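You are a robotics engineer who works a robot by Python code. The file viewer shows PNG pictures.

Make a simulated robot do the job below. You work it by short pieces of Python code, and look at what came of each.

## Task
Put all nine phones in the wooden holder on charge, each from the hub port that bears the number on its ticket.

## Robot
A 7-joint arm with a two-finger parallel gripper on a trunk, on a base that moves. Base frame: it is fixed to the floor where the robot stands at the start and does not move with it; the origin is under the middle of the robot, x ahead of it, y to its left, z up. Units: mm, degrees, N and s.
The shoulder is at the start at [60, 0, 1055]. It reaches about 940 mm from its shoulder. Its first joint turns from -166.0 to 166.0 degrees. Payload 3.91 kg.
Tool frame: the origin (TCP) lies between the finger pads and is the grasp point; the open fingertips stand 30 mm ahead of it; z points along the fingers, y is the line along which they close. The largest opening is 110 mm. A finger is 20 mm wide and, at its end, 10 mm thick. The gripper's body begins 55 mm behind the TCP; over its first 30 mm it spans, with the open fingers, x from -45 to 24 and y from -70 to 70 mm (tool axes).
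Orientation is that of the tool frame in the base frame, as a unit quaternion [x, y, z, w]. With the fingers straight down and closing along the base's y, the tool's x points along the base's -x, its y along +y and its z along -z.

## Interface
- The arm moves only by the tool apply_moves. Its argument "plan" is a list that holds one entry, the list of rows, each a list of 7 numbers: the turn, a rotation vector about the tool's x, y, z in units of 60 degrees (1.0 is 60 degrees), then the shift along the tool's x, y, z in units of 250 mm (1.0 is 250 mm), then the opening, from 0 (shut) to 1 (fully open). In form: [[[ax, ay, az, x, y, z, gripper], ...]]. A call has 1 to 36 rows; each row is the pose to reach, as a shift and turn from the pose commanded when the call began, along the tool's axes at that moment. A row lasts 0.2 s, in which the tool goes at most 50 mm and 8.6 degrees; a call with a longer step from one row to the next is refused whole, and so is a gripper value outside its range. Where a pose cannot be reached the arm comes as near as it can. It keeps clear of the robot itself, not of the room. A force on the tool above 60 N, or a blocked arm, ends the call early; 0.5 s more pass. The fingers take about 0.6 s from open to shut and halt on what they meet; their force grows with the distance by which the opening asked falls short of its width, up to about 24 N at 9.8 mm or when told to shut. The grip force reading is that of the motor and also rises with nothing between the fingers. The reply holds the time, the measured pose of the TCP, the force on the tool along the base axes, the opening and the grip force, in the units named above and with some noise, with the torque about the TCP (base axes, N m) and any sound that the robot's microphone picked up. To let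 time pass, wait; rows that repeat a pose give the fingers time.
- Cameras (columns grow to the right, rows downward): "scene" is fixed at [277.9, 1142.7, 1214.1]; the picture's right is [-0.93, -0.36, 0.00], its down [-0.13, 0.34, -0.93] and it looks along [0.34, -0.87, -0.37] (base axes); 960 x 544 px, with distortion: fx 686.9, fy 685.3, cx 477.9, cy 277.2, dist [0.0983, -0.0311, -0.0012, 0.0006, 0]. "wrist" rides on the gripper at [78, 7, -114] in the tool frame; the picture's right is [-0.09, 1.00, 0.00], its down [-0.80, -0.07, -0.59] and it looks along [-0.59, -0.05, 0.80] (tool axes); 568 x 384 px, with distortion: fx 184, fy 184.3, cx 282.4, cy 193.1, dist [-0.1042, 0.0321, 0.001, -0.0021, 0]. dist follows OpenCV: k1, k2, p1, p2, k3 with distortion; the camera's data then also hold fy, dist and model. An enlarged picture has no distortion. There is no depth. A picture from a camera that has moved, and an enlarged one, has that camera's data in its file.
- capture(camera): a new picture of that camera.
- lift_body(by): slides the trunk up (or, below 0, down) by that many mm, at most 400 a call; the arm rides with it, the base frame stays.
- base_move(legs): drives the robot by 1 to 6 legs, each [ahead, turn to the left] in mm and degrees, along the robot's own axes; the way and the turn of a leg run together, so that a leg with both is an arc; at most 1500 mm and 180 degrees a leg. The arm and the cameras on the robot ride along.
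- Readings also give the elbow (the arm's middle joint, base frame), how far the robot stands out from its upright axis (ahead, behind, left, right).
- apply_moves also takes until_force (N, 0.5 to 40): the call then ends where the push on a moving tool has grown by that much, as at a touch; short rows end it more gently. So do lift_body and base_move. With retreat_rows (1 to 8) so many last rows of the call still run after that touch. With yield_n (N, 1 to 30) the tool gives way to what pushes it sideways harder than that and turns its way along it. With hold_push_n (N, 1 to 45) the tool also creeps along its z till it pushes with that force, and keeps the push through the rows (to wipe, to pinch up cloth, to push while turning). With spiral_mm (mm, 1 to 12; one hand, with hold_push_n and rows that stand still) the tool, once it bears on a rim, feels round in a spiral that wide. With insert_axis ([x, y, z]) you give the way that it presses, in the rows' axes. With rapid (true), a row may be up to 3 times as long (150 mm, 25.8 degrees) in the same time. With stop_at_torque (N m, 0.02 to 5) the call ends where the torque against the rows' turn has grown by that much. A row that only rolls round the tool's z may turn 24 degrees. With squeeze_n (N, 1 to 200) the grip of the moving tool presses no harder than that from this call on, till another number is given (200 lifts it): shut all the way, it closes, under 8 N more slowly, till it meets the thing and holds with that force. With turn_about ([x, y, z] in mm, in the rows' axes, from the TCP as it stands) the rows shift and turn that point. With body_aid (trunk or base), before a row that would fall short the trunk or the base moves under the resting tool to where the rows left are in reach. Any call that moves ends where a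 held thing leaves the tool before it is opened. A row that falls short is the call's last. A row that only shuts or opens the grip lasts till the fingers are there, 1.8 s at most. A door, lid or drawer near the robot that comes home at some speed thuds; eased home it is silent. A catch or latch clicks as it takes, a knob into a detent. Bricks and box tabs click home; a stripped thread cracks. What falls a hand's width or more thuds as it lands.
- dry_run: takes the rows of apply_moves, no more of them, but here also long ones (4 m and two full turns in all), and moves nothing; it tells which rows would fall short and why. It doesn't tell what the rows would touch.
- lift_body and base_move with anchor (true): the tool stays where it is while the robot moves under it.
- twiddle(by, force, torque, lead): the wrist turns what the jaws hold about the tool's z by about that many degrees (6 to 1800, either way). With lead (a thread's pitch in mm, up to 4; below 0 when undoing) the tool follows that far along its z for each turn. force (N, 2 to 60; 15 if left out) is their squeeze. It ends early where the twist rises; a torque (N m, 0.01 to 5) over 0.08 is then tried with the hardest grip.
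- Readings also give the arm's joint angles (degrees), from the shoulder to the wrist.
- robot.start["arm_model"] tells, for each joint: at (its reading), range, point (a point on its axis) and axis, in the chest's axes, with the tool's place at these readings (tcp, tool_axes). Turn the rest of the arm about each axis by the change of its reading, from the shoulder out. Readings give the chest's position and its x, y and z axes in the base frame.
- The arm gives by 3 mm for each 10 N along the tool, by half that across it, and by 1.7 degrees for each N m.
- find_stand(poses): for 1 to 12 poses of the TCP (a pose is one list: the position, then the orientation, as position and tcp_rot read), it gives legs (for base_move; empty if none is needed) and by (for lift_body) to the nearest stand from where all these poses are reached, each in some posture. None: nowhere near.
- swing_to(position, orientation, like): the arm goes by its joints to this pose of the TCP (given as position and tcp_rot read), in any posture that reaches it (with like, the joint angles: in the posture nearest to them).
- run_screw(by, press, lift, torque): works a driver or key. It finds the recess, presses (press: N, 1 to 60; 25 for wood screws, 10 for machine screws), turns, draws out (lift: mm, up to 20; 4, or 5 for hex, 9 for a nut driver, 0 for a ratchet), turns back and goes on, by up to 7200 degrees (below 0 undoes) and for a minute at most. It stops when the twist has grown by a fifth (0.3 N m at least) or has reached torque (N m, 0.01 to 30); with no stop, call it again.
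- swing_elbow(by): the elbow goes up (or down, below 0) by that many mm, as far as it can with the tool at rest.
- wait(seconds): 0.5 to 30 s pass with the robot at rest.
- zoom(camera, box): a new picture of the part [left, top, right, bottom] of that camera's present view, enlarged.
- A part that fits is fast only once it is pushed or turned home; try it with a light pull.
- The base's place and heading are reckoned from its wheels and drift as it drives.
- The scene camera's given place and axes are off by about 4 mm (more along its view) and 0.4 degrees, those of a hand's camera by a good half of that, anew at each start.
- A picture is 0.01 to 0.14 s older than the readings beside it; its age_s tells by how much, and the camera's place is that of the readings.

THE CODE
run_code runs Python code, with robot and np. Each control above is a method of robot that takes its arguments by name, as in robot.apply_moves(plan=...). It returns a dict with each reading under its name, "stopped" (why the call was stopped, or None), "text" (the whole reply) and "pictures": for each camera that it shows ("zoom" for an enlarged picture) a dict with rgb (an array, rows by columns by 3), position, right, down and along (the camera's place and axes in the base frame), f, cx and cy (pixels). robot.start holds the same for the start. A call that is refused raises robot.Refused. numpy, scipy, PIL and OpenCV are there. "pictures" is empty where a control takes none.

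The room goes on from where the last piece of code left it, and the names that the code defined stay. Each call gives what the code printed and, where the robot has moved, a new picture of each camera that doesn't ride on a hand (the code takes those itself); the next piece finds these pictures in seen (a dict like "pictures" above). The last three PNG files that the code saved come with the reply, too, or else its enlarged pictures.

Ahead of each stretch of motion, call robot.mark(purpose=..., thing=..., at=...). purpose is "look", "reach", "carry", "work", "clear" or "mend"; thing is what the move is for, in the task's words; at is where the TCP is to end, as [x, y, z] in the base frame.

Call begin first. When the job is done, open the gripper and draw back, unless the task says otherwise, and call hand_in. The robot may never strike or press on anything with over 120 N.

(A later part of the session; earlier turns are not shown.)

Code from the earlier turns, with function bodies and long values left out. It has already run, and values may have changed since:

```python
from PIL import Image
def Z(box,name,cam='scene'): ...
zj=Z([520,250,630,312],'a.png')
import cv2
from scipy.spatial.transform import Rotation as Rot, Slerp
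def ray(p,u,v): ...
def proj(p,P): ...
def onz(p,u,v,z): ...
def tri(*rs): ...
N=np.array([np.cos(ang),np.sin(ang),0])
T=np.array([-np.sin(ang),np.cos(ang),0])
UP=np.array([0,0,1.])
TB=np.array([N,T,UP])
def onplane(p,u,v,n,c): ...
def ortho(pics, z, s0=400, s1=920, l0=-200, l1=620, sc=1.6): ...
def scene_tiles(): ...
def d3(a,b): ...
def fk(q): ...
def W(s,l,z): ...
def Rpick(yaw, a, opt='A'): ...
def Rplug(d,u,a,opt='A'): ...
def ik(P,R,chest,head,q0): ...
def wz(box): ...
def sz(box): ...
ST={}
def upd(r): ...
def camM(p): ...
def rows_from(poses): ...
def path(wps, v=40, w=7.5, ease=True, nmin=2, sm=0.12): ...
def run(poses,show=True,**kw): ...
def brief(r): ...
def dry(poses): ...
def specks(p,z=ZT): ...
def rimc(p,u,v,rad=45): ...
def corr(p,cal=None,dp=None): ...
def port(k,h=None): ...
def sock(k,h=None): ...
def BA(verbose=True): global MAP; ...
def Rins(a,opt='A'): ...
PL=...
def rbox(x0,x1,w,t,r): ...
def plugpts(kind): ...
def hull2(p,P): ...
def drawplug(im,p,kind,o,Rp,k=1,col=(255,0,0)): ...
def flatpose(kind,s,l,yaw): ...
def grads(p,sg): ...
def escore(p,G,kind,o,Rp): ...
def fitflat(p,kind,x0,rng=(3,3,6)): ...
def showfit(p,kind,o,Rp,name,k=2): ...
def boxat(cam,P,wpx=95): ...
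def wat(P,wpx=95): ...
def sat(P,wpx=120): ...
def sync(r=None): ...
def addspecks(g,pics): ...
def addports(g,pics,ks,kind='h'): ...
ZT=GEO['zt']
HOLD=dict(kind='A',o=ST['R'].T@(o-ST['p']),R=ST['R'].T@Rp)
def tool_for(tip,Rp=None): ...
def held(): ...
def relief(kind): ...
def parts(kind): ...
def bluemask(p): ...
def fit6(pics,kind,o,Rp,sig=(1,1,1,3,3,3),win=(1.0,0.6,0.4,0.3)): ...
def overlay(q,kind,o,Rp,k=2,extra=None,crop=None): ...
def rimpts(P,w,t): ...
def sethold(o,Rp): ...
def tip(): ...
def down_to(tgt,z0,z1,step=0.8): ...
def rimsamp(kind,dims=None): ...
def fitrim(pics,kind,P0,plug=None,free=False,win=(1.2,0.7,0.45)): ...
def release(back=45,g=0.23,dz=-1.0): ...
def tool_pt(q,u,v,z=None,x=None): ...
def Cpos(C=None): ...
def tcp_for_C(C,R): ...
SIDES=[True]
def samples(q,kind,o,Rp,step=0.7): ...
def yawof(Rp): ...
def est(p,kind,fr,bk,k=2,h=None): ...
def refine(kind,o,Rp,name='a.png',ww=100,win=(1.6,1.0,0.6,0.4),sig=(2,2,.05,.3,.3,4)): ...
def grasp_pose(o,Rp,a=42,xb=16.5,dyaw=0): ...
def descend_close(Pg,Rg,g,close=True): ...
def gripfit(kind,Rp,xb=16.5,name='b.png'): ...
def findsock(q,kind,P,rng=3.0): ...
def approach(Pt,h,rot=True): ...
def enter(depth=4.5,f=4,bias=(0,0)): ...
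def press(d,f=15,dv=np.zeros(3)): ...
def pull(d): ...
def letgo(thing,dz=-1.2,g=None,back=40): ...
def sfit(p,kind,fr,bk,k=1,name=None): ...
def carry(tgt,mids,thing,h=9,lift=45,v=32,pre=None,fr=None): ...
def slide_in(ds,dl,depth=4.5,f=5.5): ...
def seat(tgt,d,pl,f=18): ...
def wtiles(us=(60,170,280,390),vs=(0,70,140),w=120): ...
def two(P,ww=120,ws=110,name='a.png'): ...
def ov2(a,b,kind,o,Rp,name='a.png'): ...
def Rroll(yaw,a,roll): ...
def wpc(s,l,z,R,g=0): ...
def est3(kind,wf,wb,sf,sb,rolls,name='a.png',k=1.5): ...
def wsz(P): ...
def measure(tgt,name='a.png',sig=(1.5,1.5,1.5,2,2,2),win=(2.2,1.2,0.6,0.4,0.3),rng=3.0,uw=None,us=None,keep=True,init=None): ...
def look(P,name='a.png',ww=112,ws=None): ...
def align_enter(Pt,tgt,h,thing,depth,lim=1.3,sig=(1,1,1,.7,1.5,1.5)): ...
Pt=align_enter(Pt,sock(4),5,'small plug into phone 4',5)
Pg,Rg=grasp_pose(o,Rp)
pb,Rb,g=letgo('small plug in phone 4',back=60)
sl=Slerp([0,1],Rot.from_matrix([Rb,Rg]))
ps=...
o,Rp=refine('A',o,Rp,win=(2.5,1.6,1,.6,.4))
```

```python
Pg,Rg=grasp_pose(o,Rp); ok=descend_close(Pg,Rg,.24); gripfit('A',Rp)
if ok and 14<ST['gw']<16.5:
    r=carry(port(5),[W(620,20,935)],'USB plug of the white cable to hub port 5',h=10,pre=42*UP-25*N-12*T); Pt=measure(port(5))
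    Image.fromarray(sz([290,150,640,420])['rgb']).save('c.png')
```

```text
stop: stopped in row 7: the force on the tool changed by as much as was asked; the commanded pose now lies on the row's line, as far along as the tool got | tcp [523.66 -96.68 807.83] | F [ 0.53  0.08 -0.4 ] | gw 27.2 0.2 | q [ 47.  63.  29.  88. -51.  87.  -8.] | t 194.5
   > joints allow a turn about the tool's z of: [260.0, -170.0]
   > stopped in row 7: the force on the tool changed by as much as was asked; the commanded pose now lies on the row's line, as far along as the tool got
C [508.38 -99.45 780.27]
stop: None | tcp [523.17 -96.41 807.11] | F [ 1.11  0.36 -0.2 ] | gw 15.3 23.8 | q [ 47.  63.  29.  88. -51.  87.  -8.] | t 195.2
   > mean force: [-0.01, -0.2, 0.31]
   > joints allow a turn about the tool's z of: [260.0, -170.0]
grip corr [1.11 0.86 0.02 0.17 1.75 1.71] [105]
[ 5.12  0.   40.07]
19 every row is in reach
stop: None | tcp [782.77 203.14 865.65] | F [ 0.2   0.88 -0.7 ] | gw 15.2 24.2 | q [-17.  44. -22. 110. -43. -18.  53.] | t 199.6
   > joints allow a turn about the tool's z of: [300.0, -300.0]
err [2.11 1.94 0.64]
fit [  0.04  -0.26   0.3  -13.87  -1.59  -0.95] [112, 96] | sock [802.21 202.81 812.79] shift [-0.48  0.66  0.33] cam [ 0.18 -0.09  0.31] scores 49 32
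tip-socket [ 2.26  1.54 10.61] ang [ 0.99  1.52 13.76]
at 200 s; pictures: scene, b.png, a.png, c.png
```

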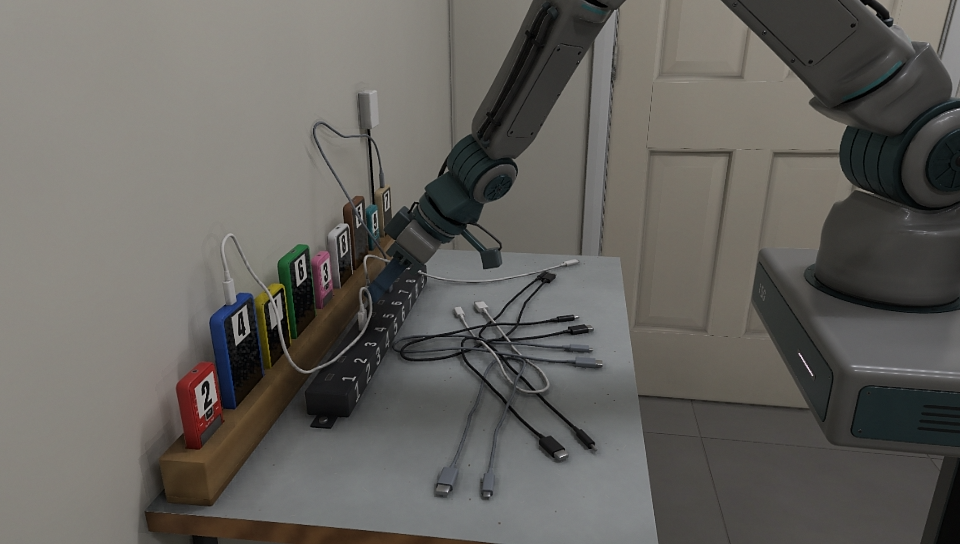

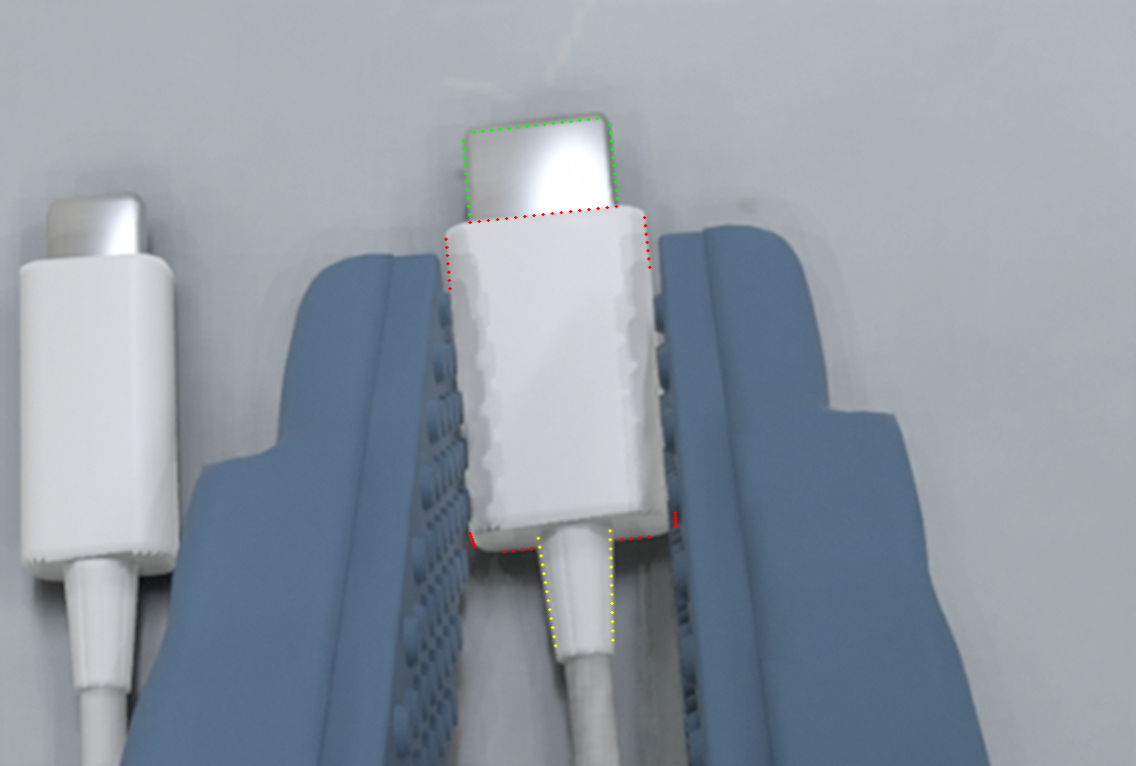

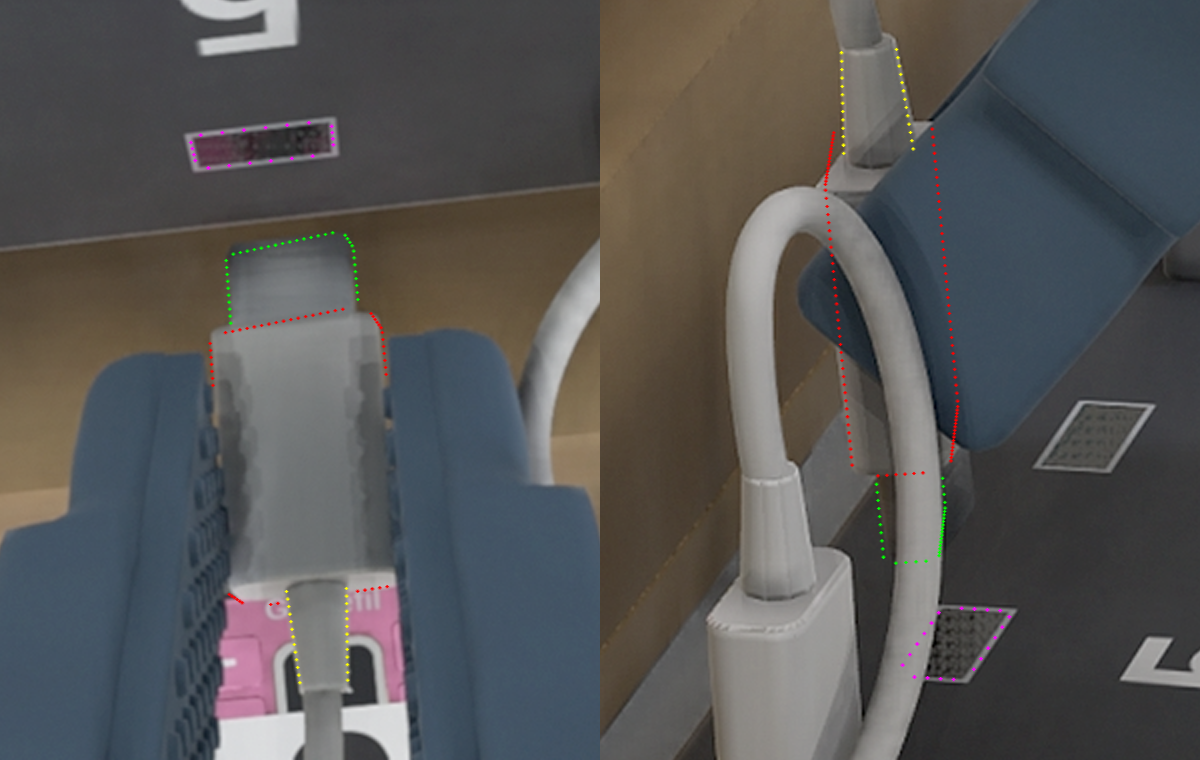

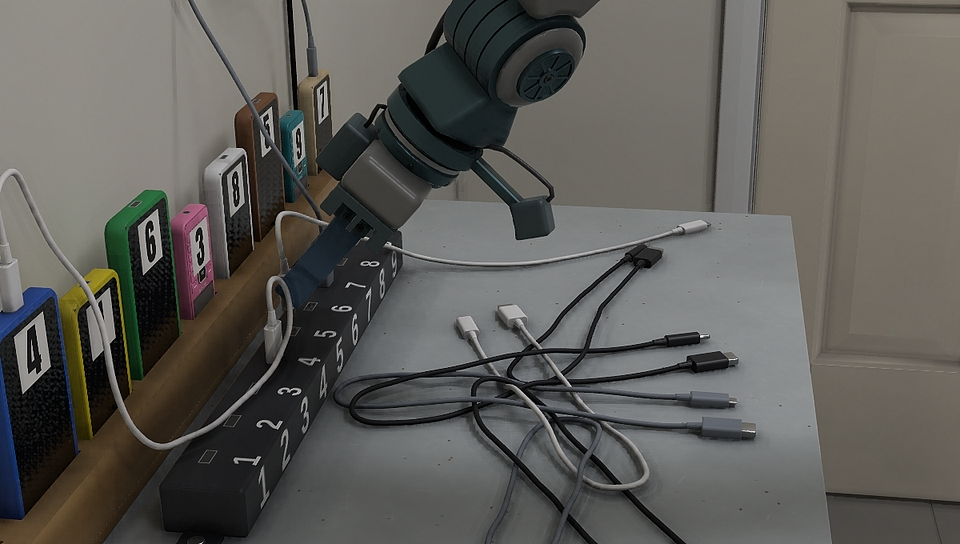

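```python
def squareup(roll=0):
    d=HOLD['R'][:,0]; y=np.array([0,-1.,0]); y=y-d*(y@d); y/=np.linalg.norm(y)
    HOLD['R']=np.array([d,y,np.cross(d,y)]).T@Rot.from_euler('x',roll,degrees=True).as_matrix()
def gripfit(kind,Rp,xb=16.5,name='b.png'):
    C=Cpos(); d=ST['R'][:,2].copy(); d[2]=0; d/=np.linalg.norm(d); c=TB@(C+xb*d)
    o,Rp=flatpose(kind,c[0],c[1],np.degrees(np.arctan2(d@T,d@N))); o[2]=C[2]+PL[kind]['Th']/2+0.5
    SIDES[0]=False; q=corr(wat(o-12*Rp[:,0],100)); o,Rp,x6,n=fit6([q],kind,o,Rp,(3,1,.02,.1,.05,4),(2,1.2,0.7,0.4)); print('grip corr',x6,n)
    Image.fromarray(overlay(q,kind,o,Rp,2)).save(name); HOLD['kind']=kind; sethold(o,Rp); squareup(); print(HOLD['o'])
squareup(); Pt=measure(port(5),sig=(1.5,1.5,1.5,.08,1,2),win=(1.2,.8,.5,.3))
```

```text
fit [-0.27  0.21  1.1  -0.03 -1.9   0.11] [106, 103] | sock [802.09 203.1  812.93] shift [-0.6   0.95  0.47] cam [-0.07  0.03 -0.11] scores 50 30
tip-socket [ 0.76  1.15 10.36] ang [0.7  3.52 0.14]
at 200 s; pictures: a.png
```

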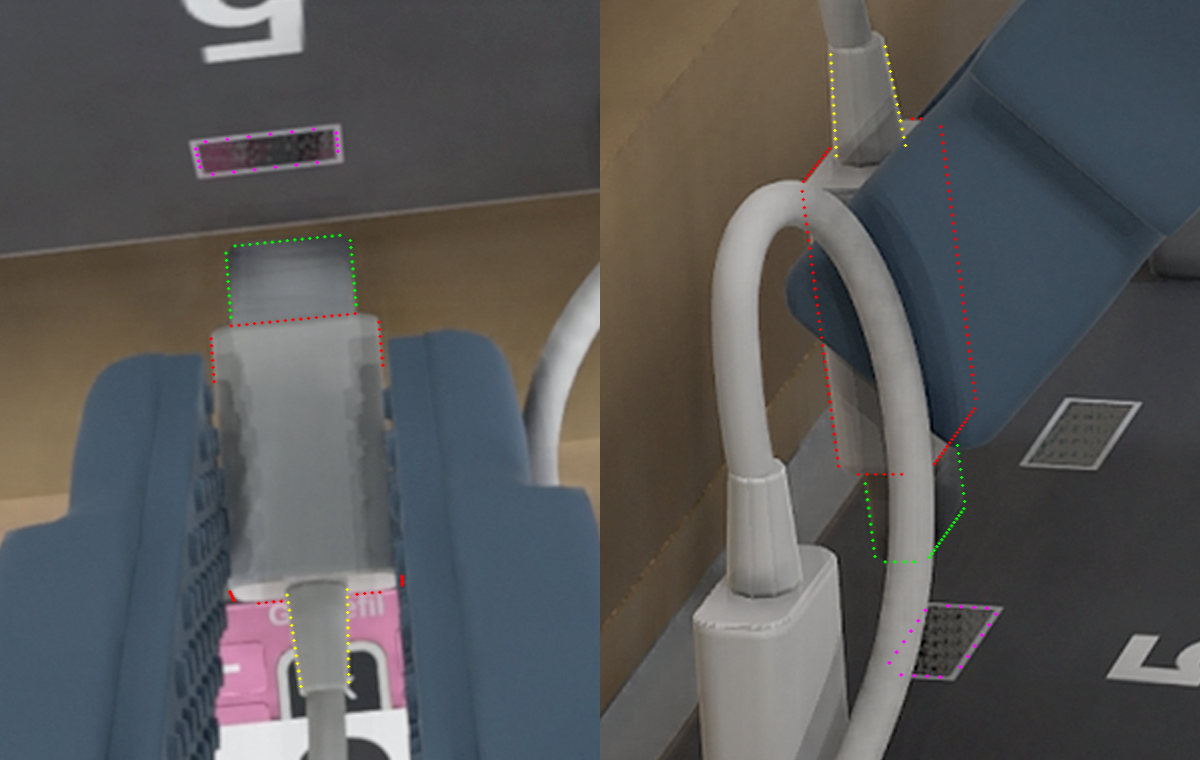

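```python
SG=(1,1,1,.08,.4,.6)
Pt=align_enter(Pt,port(5),6.5,'USB plug into hub port 5',6,sig=SG)
```

```text
stop: None | tcp [777.79 201.92 858.79] | F [ 0.12  0.07 -1.4 ] | gw 15.2 24.0 | q [-22.  46. -28. 112. -35. -24.  48.] | t 200.9
   > joints allow a turn about the tool's z of: [300.0, -300.0]
fit [ 0.32 -0.21 -0.69 -0.01 -0.61 -0.12] [104, 99] | sock [802.49 202.42 812.61] shift [-0.19  0.27  0.15] cam [ 1.02 -0.69  2.12] scores 36 12
tip-socket [-0.6  -0.64  6.92] ang [-0.23  0.91  0.15]
stop: stopped in row 12: the force on the tool changed by as much as was asked; the commanded pose now lies on the row's line, as far along as the tool got | tcp [777.48 202.22 851.19] | F [ 0.07 -0.12  1.  ] | gw 15.2 24.0 | q [-22.  48. -28. 112. -33. -26.  47.] | t 203.8
   > joints allow a turn about the tool's z of: [300.0, -300.0]
   > stopped in row 12: the force on the tool changed by as much as was asked; the commanded pose now lies on the row's line, as far along as the tool got
moved [-0.31  0.3  -7.6 ] h was 6.923086486314901
at 204 s; pictures: scene, a.png, b.png
```

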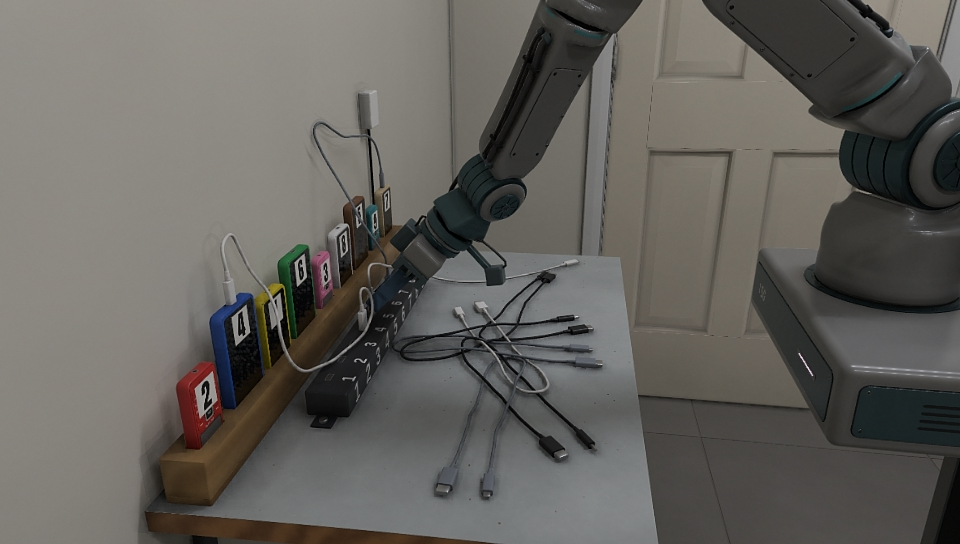

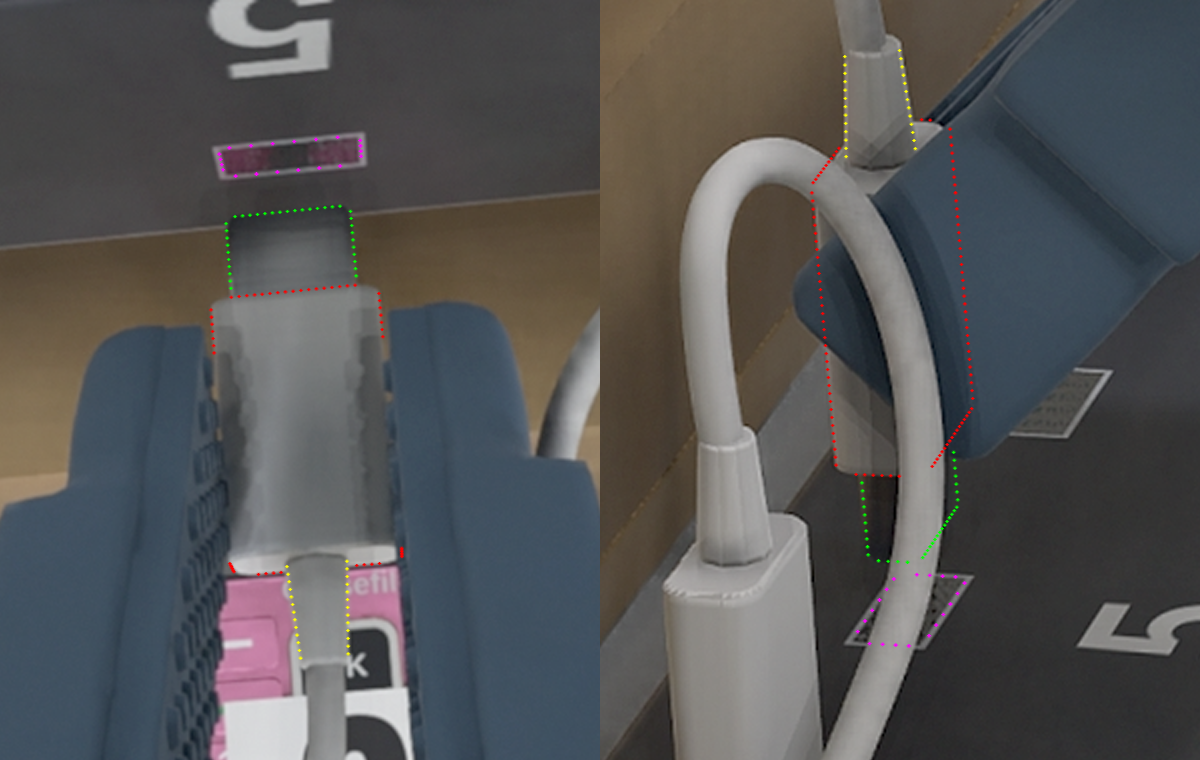

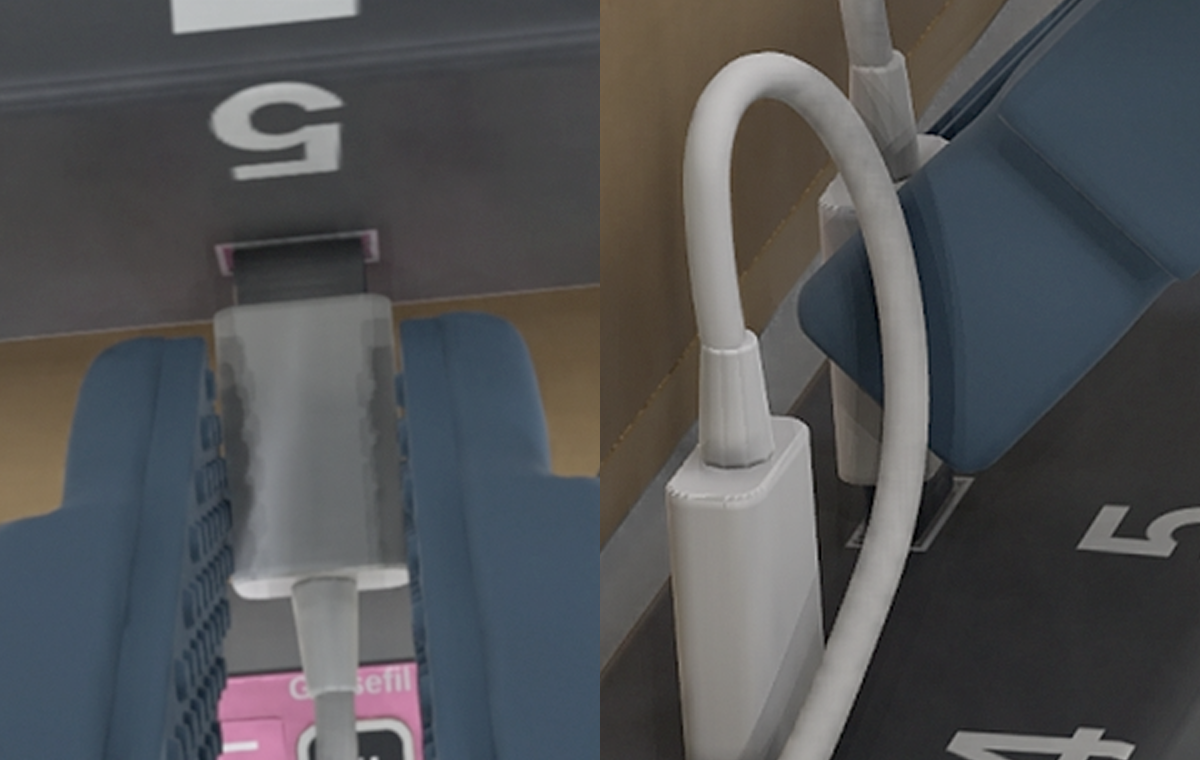

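```python
r=seat(port(5),11.5,6.0)
q=sat(W(530,-125,ZT+3),110); Image.fromarray(q['rgb']).save('c.png')
```

```text
stop: None | tcp [779.24 201.69 844.16] | F [-0.87  1.54  9.  ] | gw 15.2 23.4 | q [-22.  49. -29. 112. -32. -27.  46.] | t 206.3
   > joints allow a turn about the tool's z of: [300.0, -300.0]
   > heard: snap
moved [ 1.76 -0.52 -7.02]
stop: None | tcp [777.97 201.37 845.39] | F [-2.77  0.03 -3.9 ] | gw 15.2 24.3 | q [-22.  48. -28. 112. -33. -25.  47.] | t 207.4
   > mean force: [-1.84, -0.83, -3.36]
   > joints allow a turn about the tool's z of: [300.0, -300.0]
moved [-1.27 -0.32  1.23]
at 207 s; pictures: scene, b.png, c.png
```

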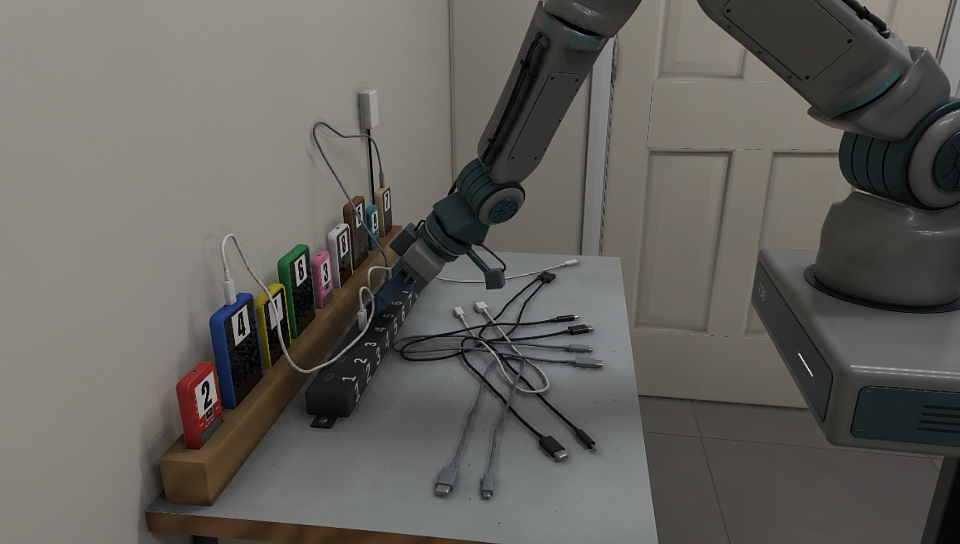

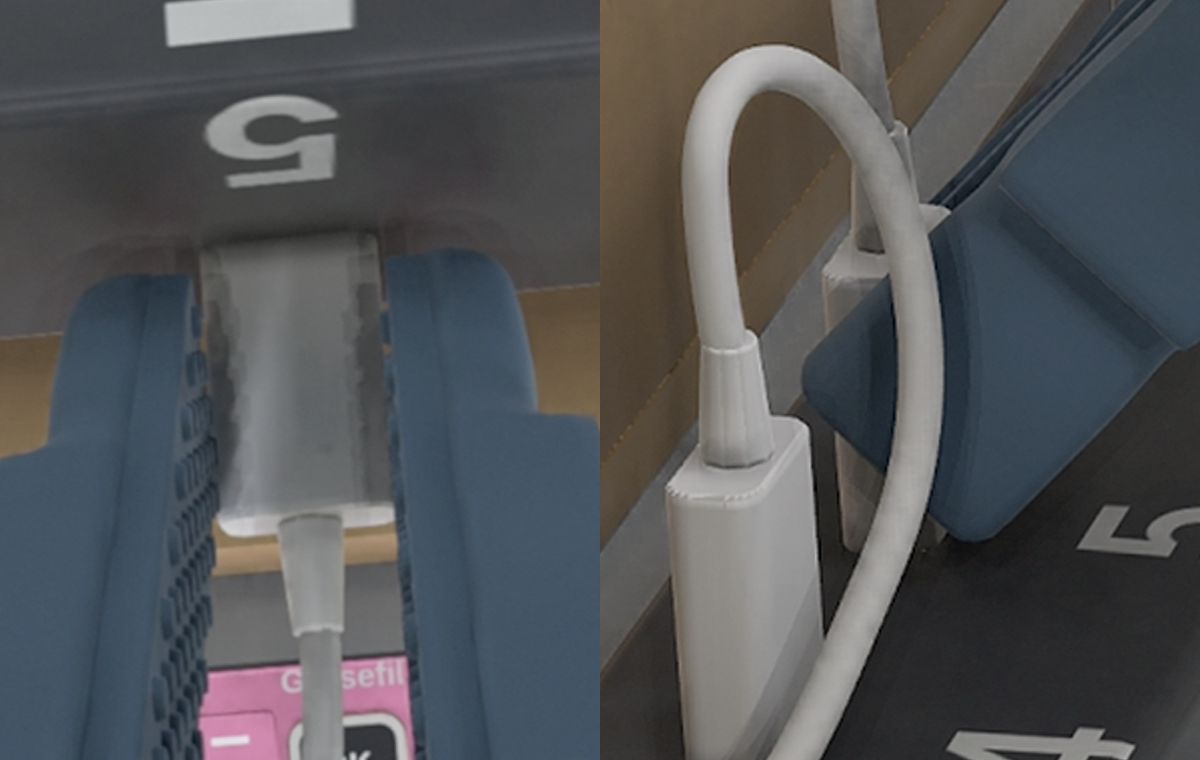

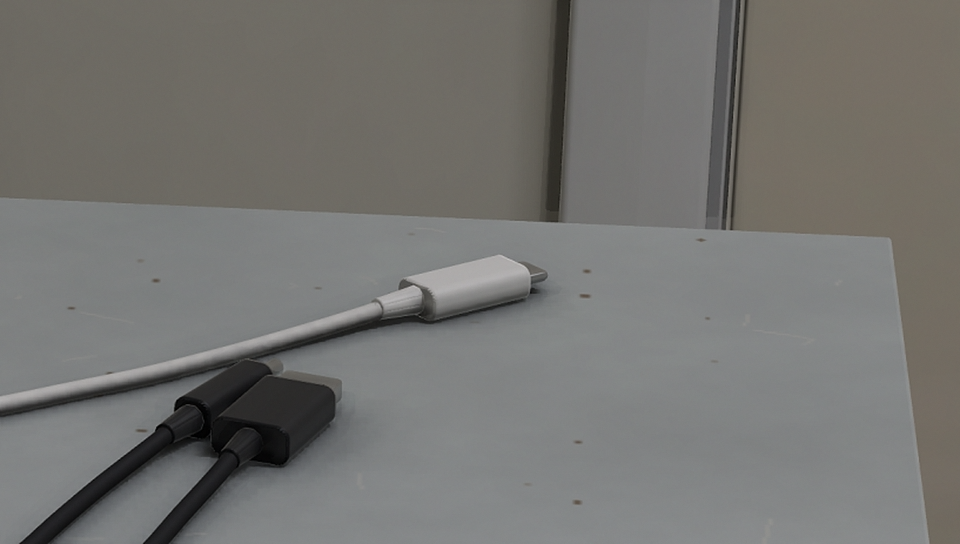

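```python
o,Rp=sfit(q,'W',(516,259),(412,285))
Pg,Rg=grasp_pose(o,Rp)
pb,Rb,g=letgo('USB plug in hub port 5',dz=-1.3,back=50)
sl=Slerp([0,1],Rot.from_matrix([Rb,Rg]))
ps=path([(pb,Rb,g),(W(690,165,950),sl(.2).as_matrix(),.22),(W(590,-20,925),sl(.8).as_matrix(),.22),(Pg+55*UP+5*N,Rg,.22),(Pg+22*UP,Rg,.22)],v=44); print(len(ps)); dry(ps)
robot.mark(purpose='reach',thing='small plug of the white cable for phone 5',at=Pg.tolist())
r=run(ps); o,Rp=refine('W',o,Rp,win=(2.5,1.6,1,.6,.4),sig=(2,2,.02,.2,.05,4))
```

```text
W [ 523.81 -122.89  783.3 ] -140.0 [-1.42 -0.46  0.    0.08 -0.19 -0.72] [134]
17
every row is in reach
stop: None | tcp [ 546.78 -104.17  829.68] | F [-0.49  0.53  0.8 ] | gw 24.1 0.0 | q [ 44.  58.  30.  96. -66.  82. -19.] | t 212.6
   > joints allow a turn about the tool's z of: [280.0, -160.0]
plug [ 524.11 -121.84  783.3 ] -139.8 corr [-0.9  -0.61  0.    0.05  0.    0.24] [132]
at 213 s; pictures: scene, a.png
```

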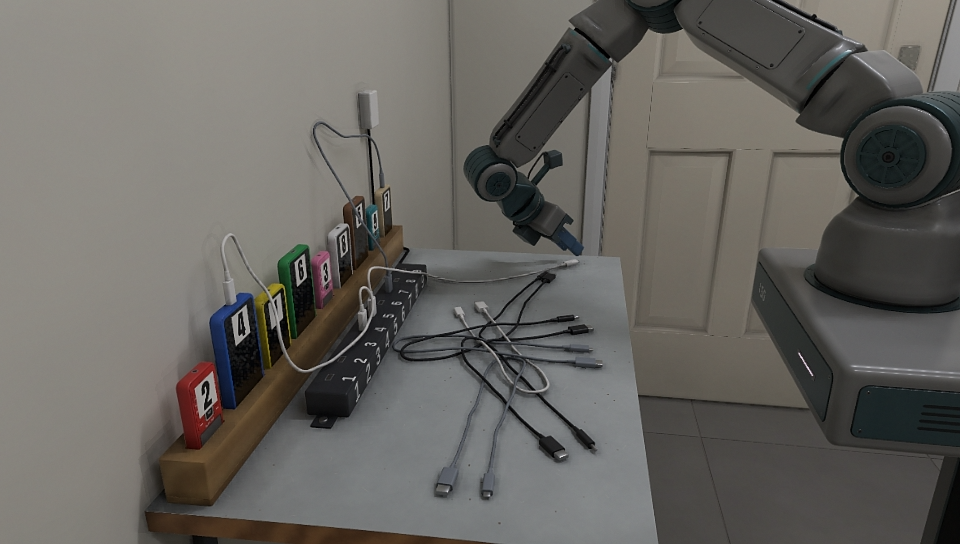

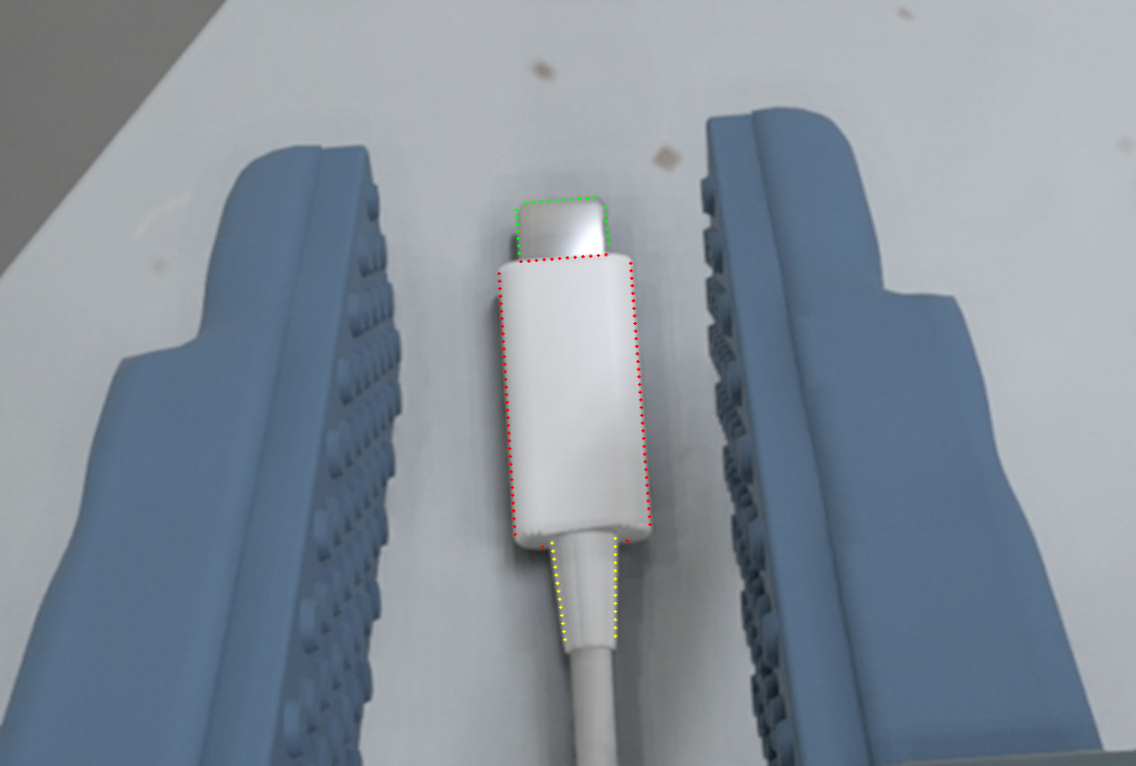

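```python
Pg,Rg=grasp_pose(o,Rp); ok=descend_close(Pg,Rg,.21); gripfit('W',Rp)
if ok and 10.3<ST['gw']<12:
    r=carry(sock(5),[W(640,-60,950),W(760,15,1030)],'small plug of the white cable to phone 5',h=10,fr=[.25,.6],pre=55*UP-15*N); Pt=measure(sock(5),sig=(1.5,1.5,1.5,.08,1.5,1))
    Image.fromarray(sz([260,90,600,400])['rgb']).save('c.png')
```

```text
stop: stopped in row 8: the force on the tool changed by as much as was asked; the commanded pose now lies on the row's line, as far along as the tool got | tcp [ 549.99 -100.2   806.98] | F [-0.56  0.23 -0.5 ] | gw 24.1 0.1 | q [ 43.  61.  29.  95. -66.  81. -18.] | t 214.7
   > joints allow a turn about the tool's z of: [280.0, -160.0]
   > stopped in row 8: the force on the tool changed by as much as was asked; the commanded pose now lies on the row's line, as far along as the tool got
C [ 537.46 -109.58  779.48]
stop: None | tcp [ 550.11 -100.15  806.98] | F [-0.34 -0.13  0.4 ] | gw 11.3 24.0 | q [ 43.  61.  29.  94. -66.  81. -18.] | t 215.5
   > mean force: [-0.02, 0.29, 0.82]
   > joints allow a turn about the tool's z of: [280.0, -160.0]
grip corr [1.31 0.92 0.   0.01 0.   1.69] [77]
[ 4.7  -0.04 40.74]
21 every row is in reach
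stop: None | tcp [845.75  44.62 983.72] | F [-0.09 -0.39 -0.2 ] | gw 11.2 24.5 | q [ 43.  45.  40.  90. -46.  15.  19.] | t 220.0
   > joints allow a turn about the tool's z of: [240.0, -210.0]
err [-0.65  0.51  2.93]
fit [-0.75 -0.37  1.72 -0.01 -1.51 -0.46] [76, 93] | sock [870.22  44.65 930.98] shift [ 0.07 -0.22 -0.08] cam [ 0.6  -0.11  1.08] scores 41 19
tip-socket [-1.93  1.06 14.89] ang [0.25 1.38 0.41]
at 220 s; pictures: scene, b.png, a.png, c.png
```

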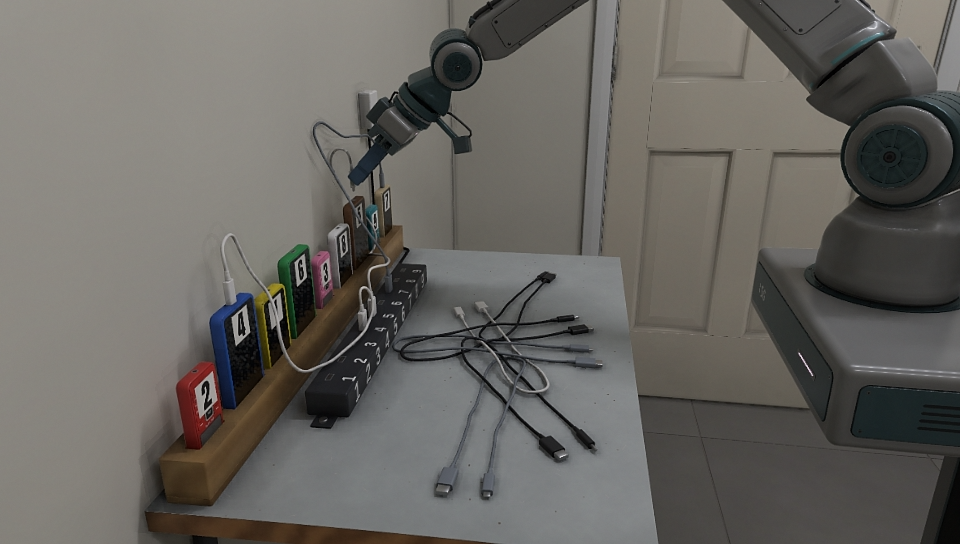

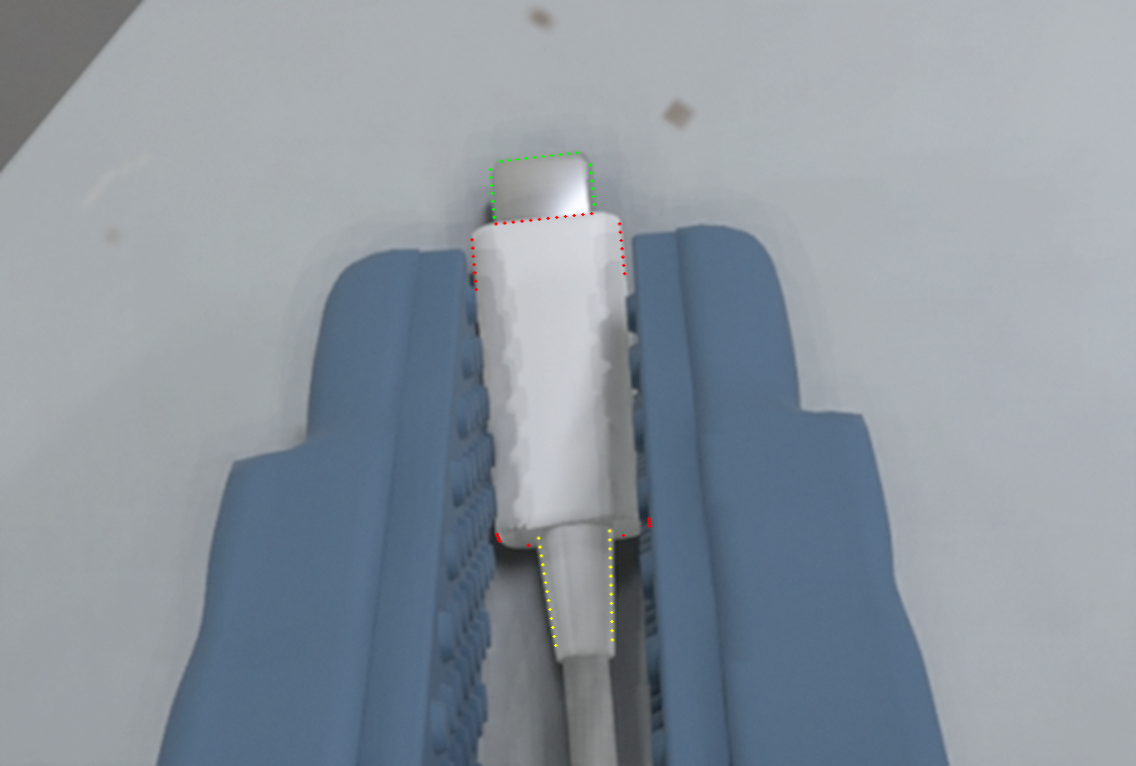

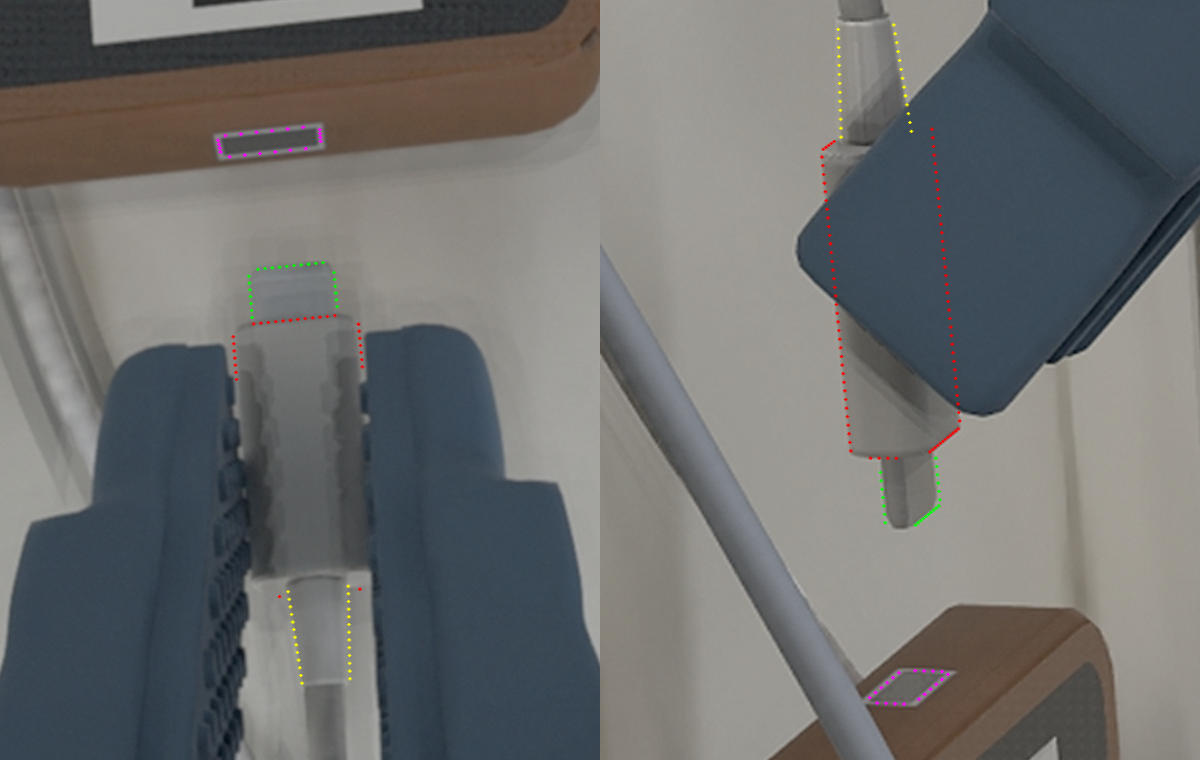

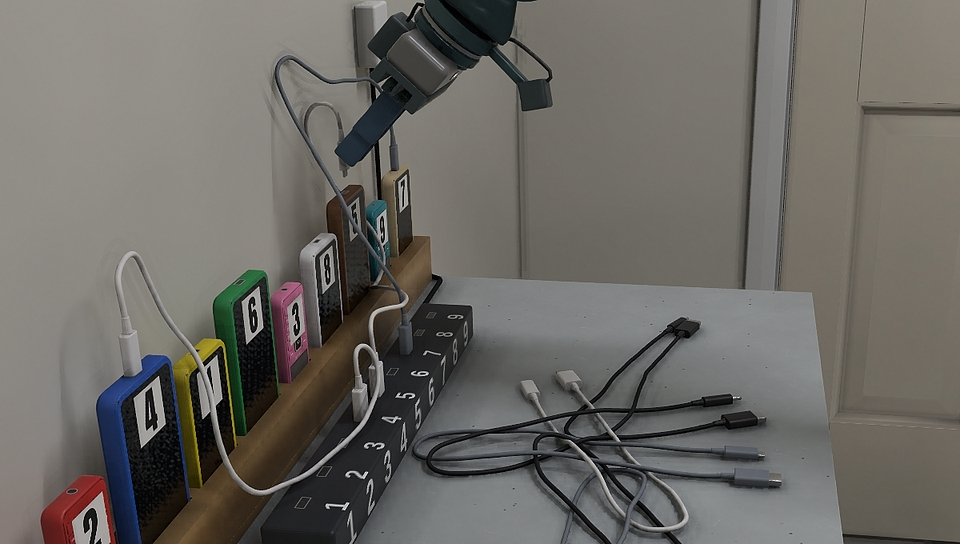

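```python
import inspect
Pt=align_enter(Pt,sock(5),5,'small plug into phone 5',5,sig=SG)
```

```text
stop: None | tcp [846.51  44.6  973.66] | F [-0.41 -0.01  0.7 ] | gw 11.2 24.0 | q [ 40.  45.  35.  92. -47.  11.  21.] | t 221.1
   > joints allow a turn about the tool's z of: [250.0, -210.0]
fit [ 0.15 -0.09 -0.35 -0.01 -0.27 -0.17] [73, 90] | sock [870.    45.23 931.16] shift [-0.14  0.36  0.1 ] cam [ 0.03 -0.01  0.07] scores 30 18
tip-socket [-0.18  0.3   4.08] ang [ 0.2   0.14 -0.1 ]
stop: stopped in row 8: the force on the tool changed by as much as was asked; the commanded pose now lies on the row's line, as far along as the tool got | tcp [848.32  42.99 968.39] | F [0.53 0.08 0.8 ] | gw 11.2 24.3 | q [ 40.  45.  35.  91. -47.  10.  21.] | t 223.3
   > joints allow a turn about the tool's z of: [250.0, -210.0]
   > stopped in row 8: the force on the tool changed by as much as was asked; the commanded pose now lies on the row's line, as far along as the tool got
moved [ 1.82 -1.61 -5.27] h was 4.076340692739336
at 223 s; pictures: scene, a.png, b.png
```

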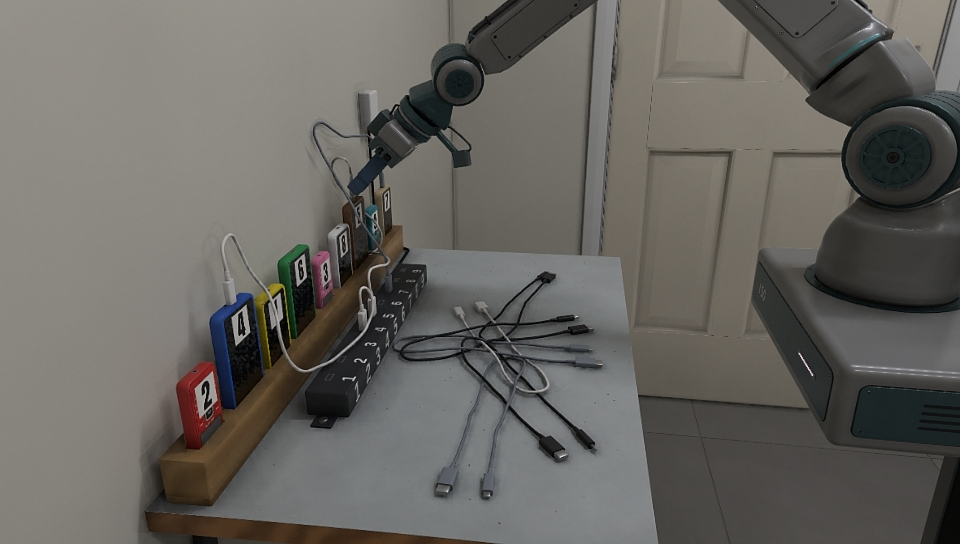

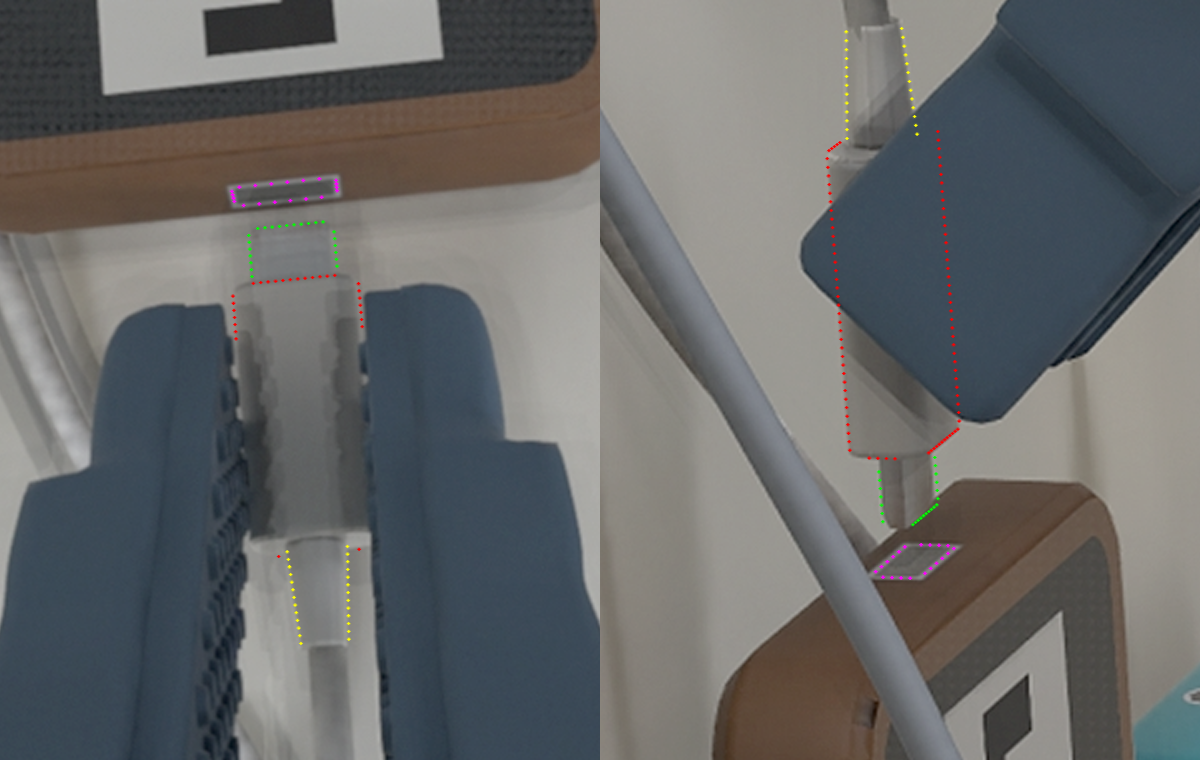

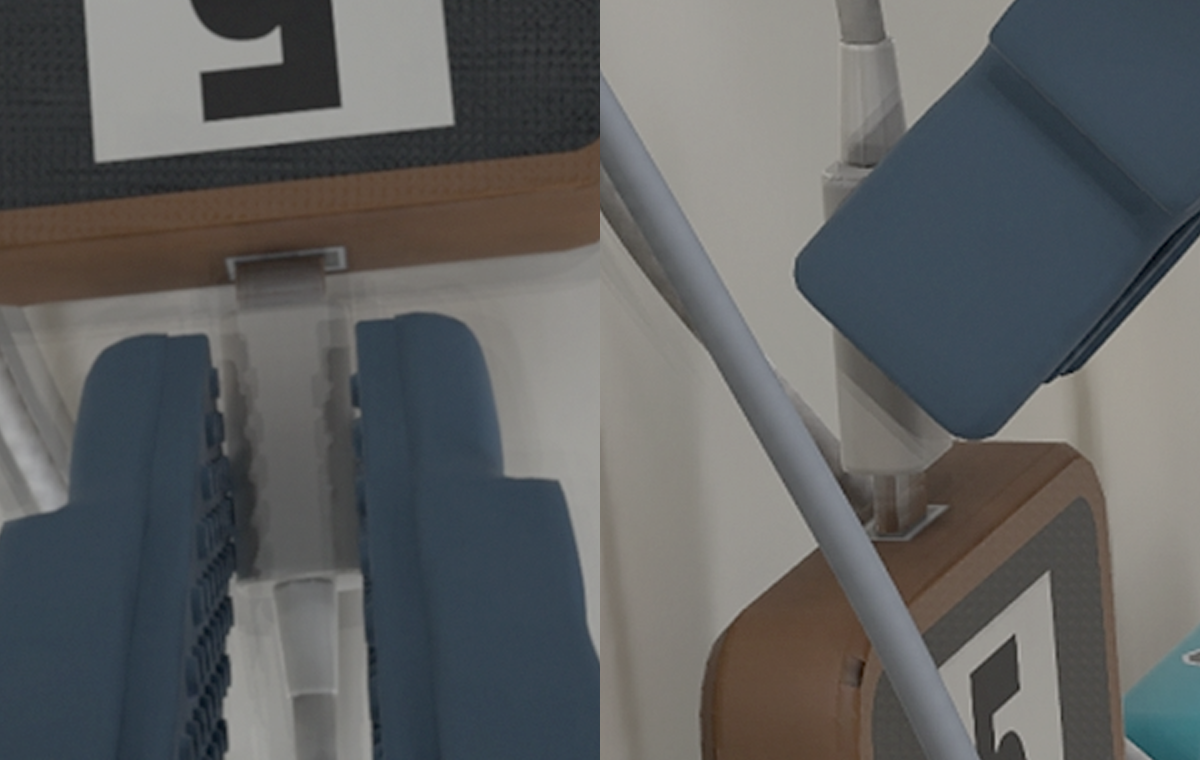

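```python
tg=sock(5)
a=wat(tg+2*UP,60); b=sat(tg+2*UP,40)
out=[]
for q in (a,b):
    im=np.clip(255*(q['rgb']/255.)**0.7,0,255).astype(np.uint8); u=proj(corr(q),tg+2*UP)
    print(q['rgb'].shape,u,'dN',proj(corr(q),tg+N)-proj(corr(q),tg),'dT',proj(corr(q),tg+T)-proj(corr(q),tg),'dU',proj(corr(q),tg+UP)-proj(corr(q),tg))
    x0=int(np.clip(u[0]-150,0,im.shape[1]-300)); y0=int(np.clip(u[1]-150,0,im.shape[0]-300))
    out.append(cv2.resize(im[y0:y0+300,x0:x0+300],None,fx=2,fy=2,interpolation=cv2.INTER_CUBIC))
Image.fromarray(np.hstack(out)).save('a.png')
```

```text
(383, 568, 3) [283.67 193.74] dN [0.73 4.11] dT [10.25 -1.08] dU [0.83 9.69]
(544, 960, 3) [479.58 271.62] dN [-9.85 -0.33] dT [-3.11  2.71] dU [-0.74 -9.89]
at 223 s; pictures: a.png
```

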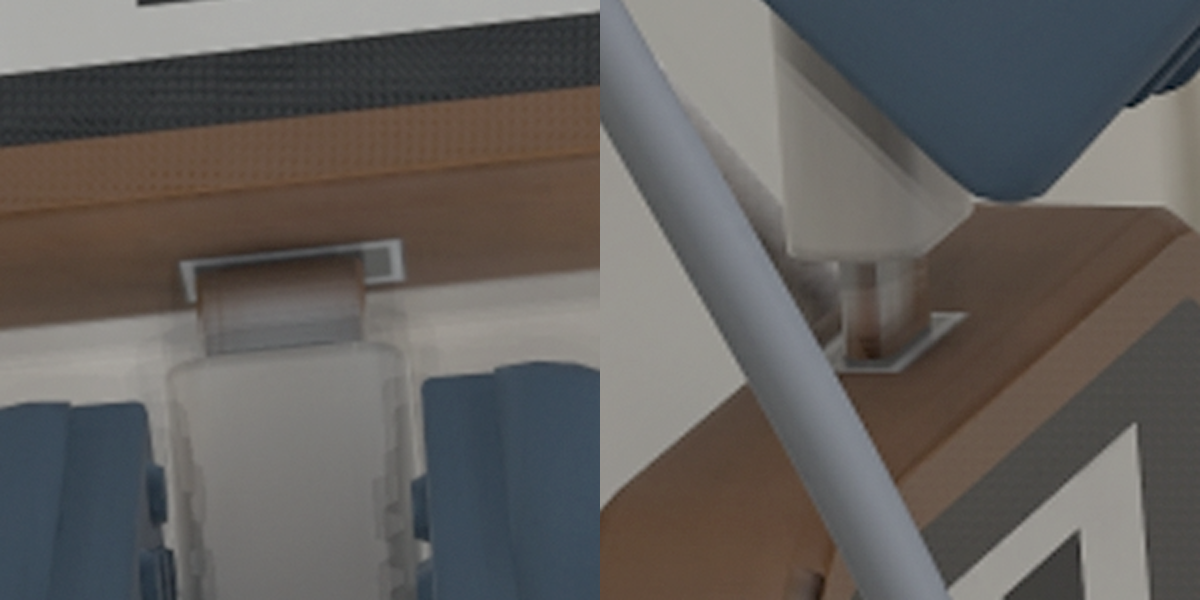

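```python
r=slide_in(0.0,0.55,depth=4.5,f=6)
look(sock(5)+12*UP,'b.png')
```

```text
stop: None | tcp [847.01  43.21 967.4 ] | F [-0.03 -1.43  4.9 ] | gw 11.2 23.3 | q [ 39.  45.  34.  92. -47.   9.  22.] | t 225.0
   > joints allow a turn about the tool's z of: [250.0, -210.0]
moved [-1.32  0.22 -1.  ]
at 225 s; pictures: scene, b.png
```

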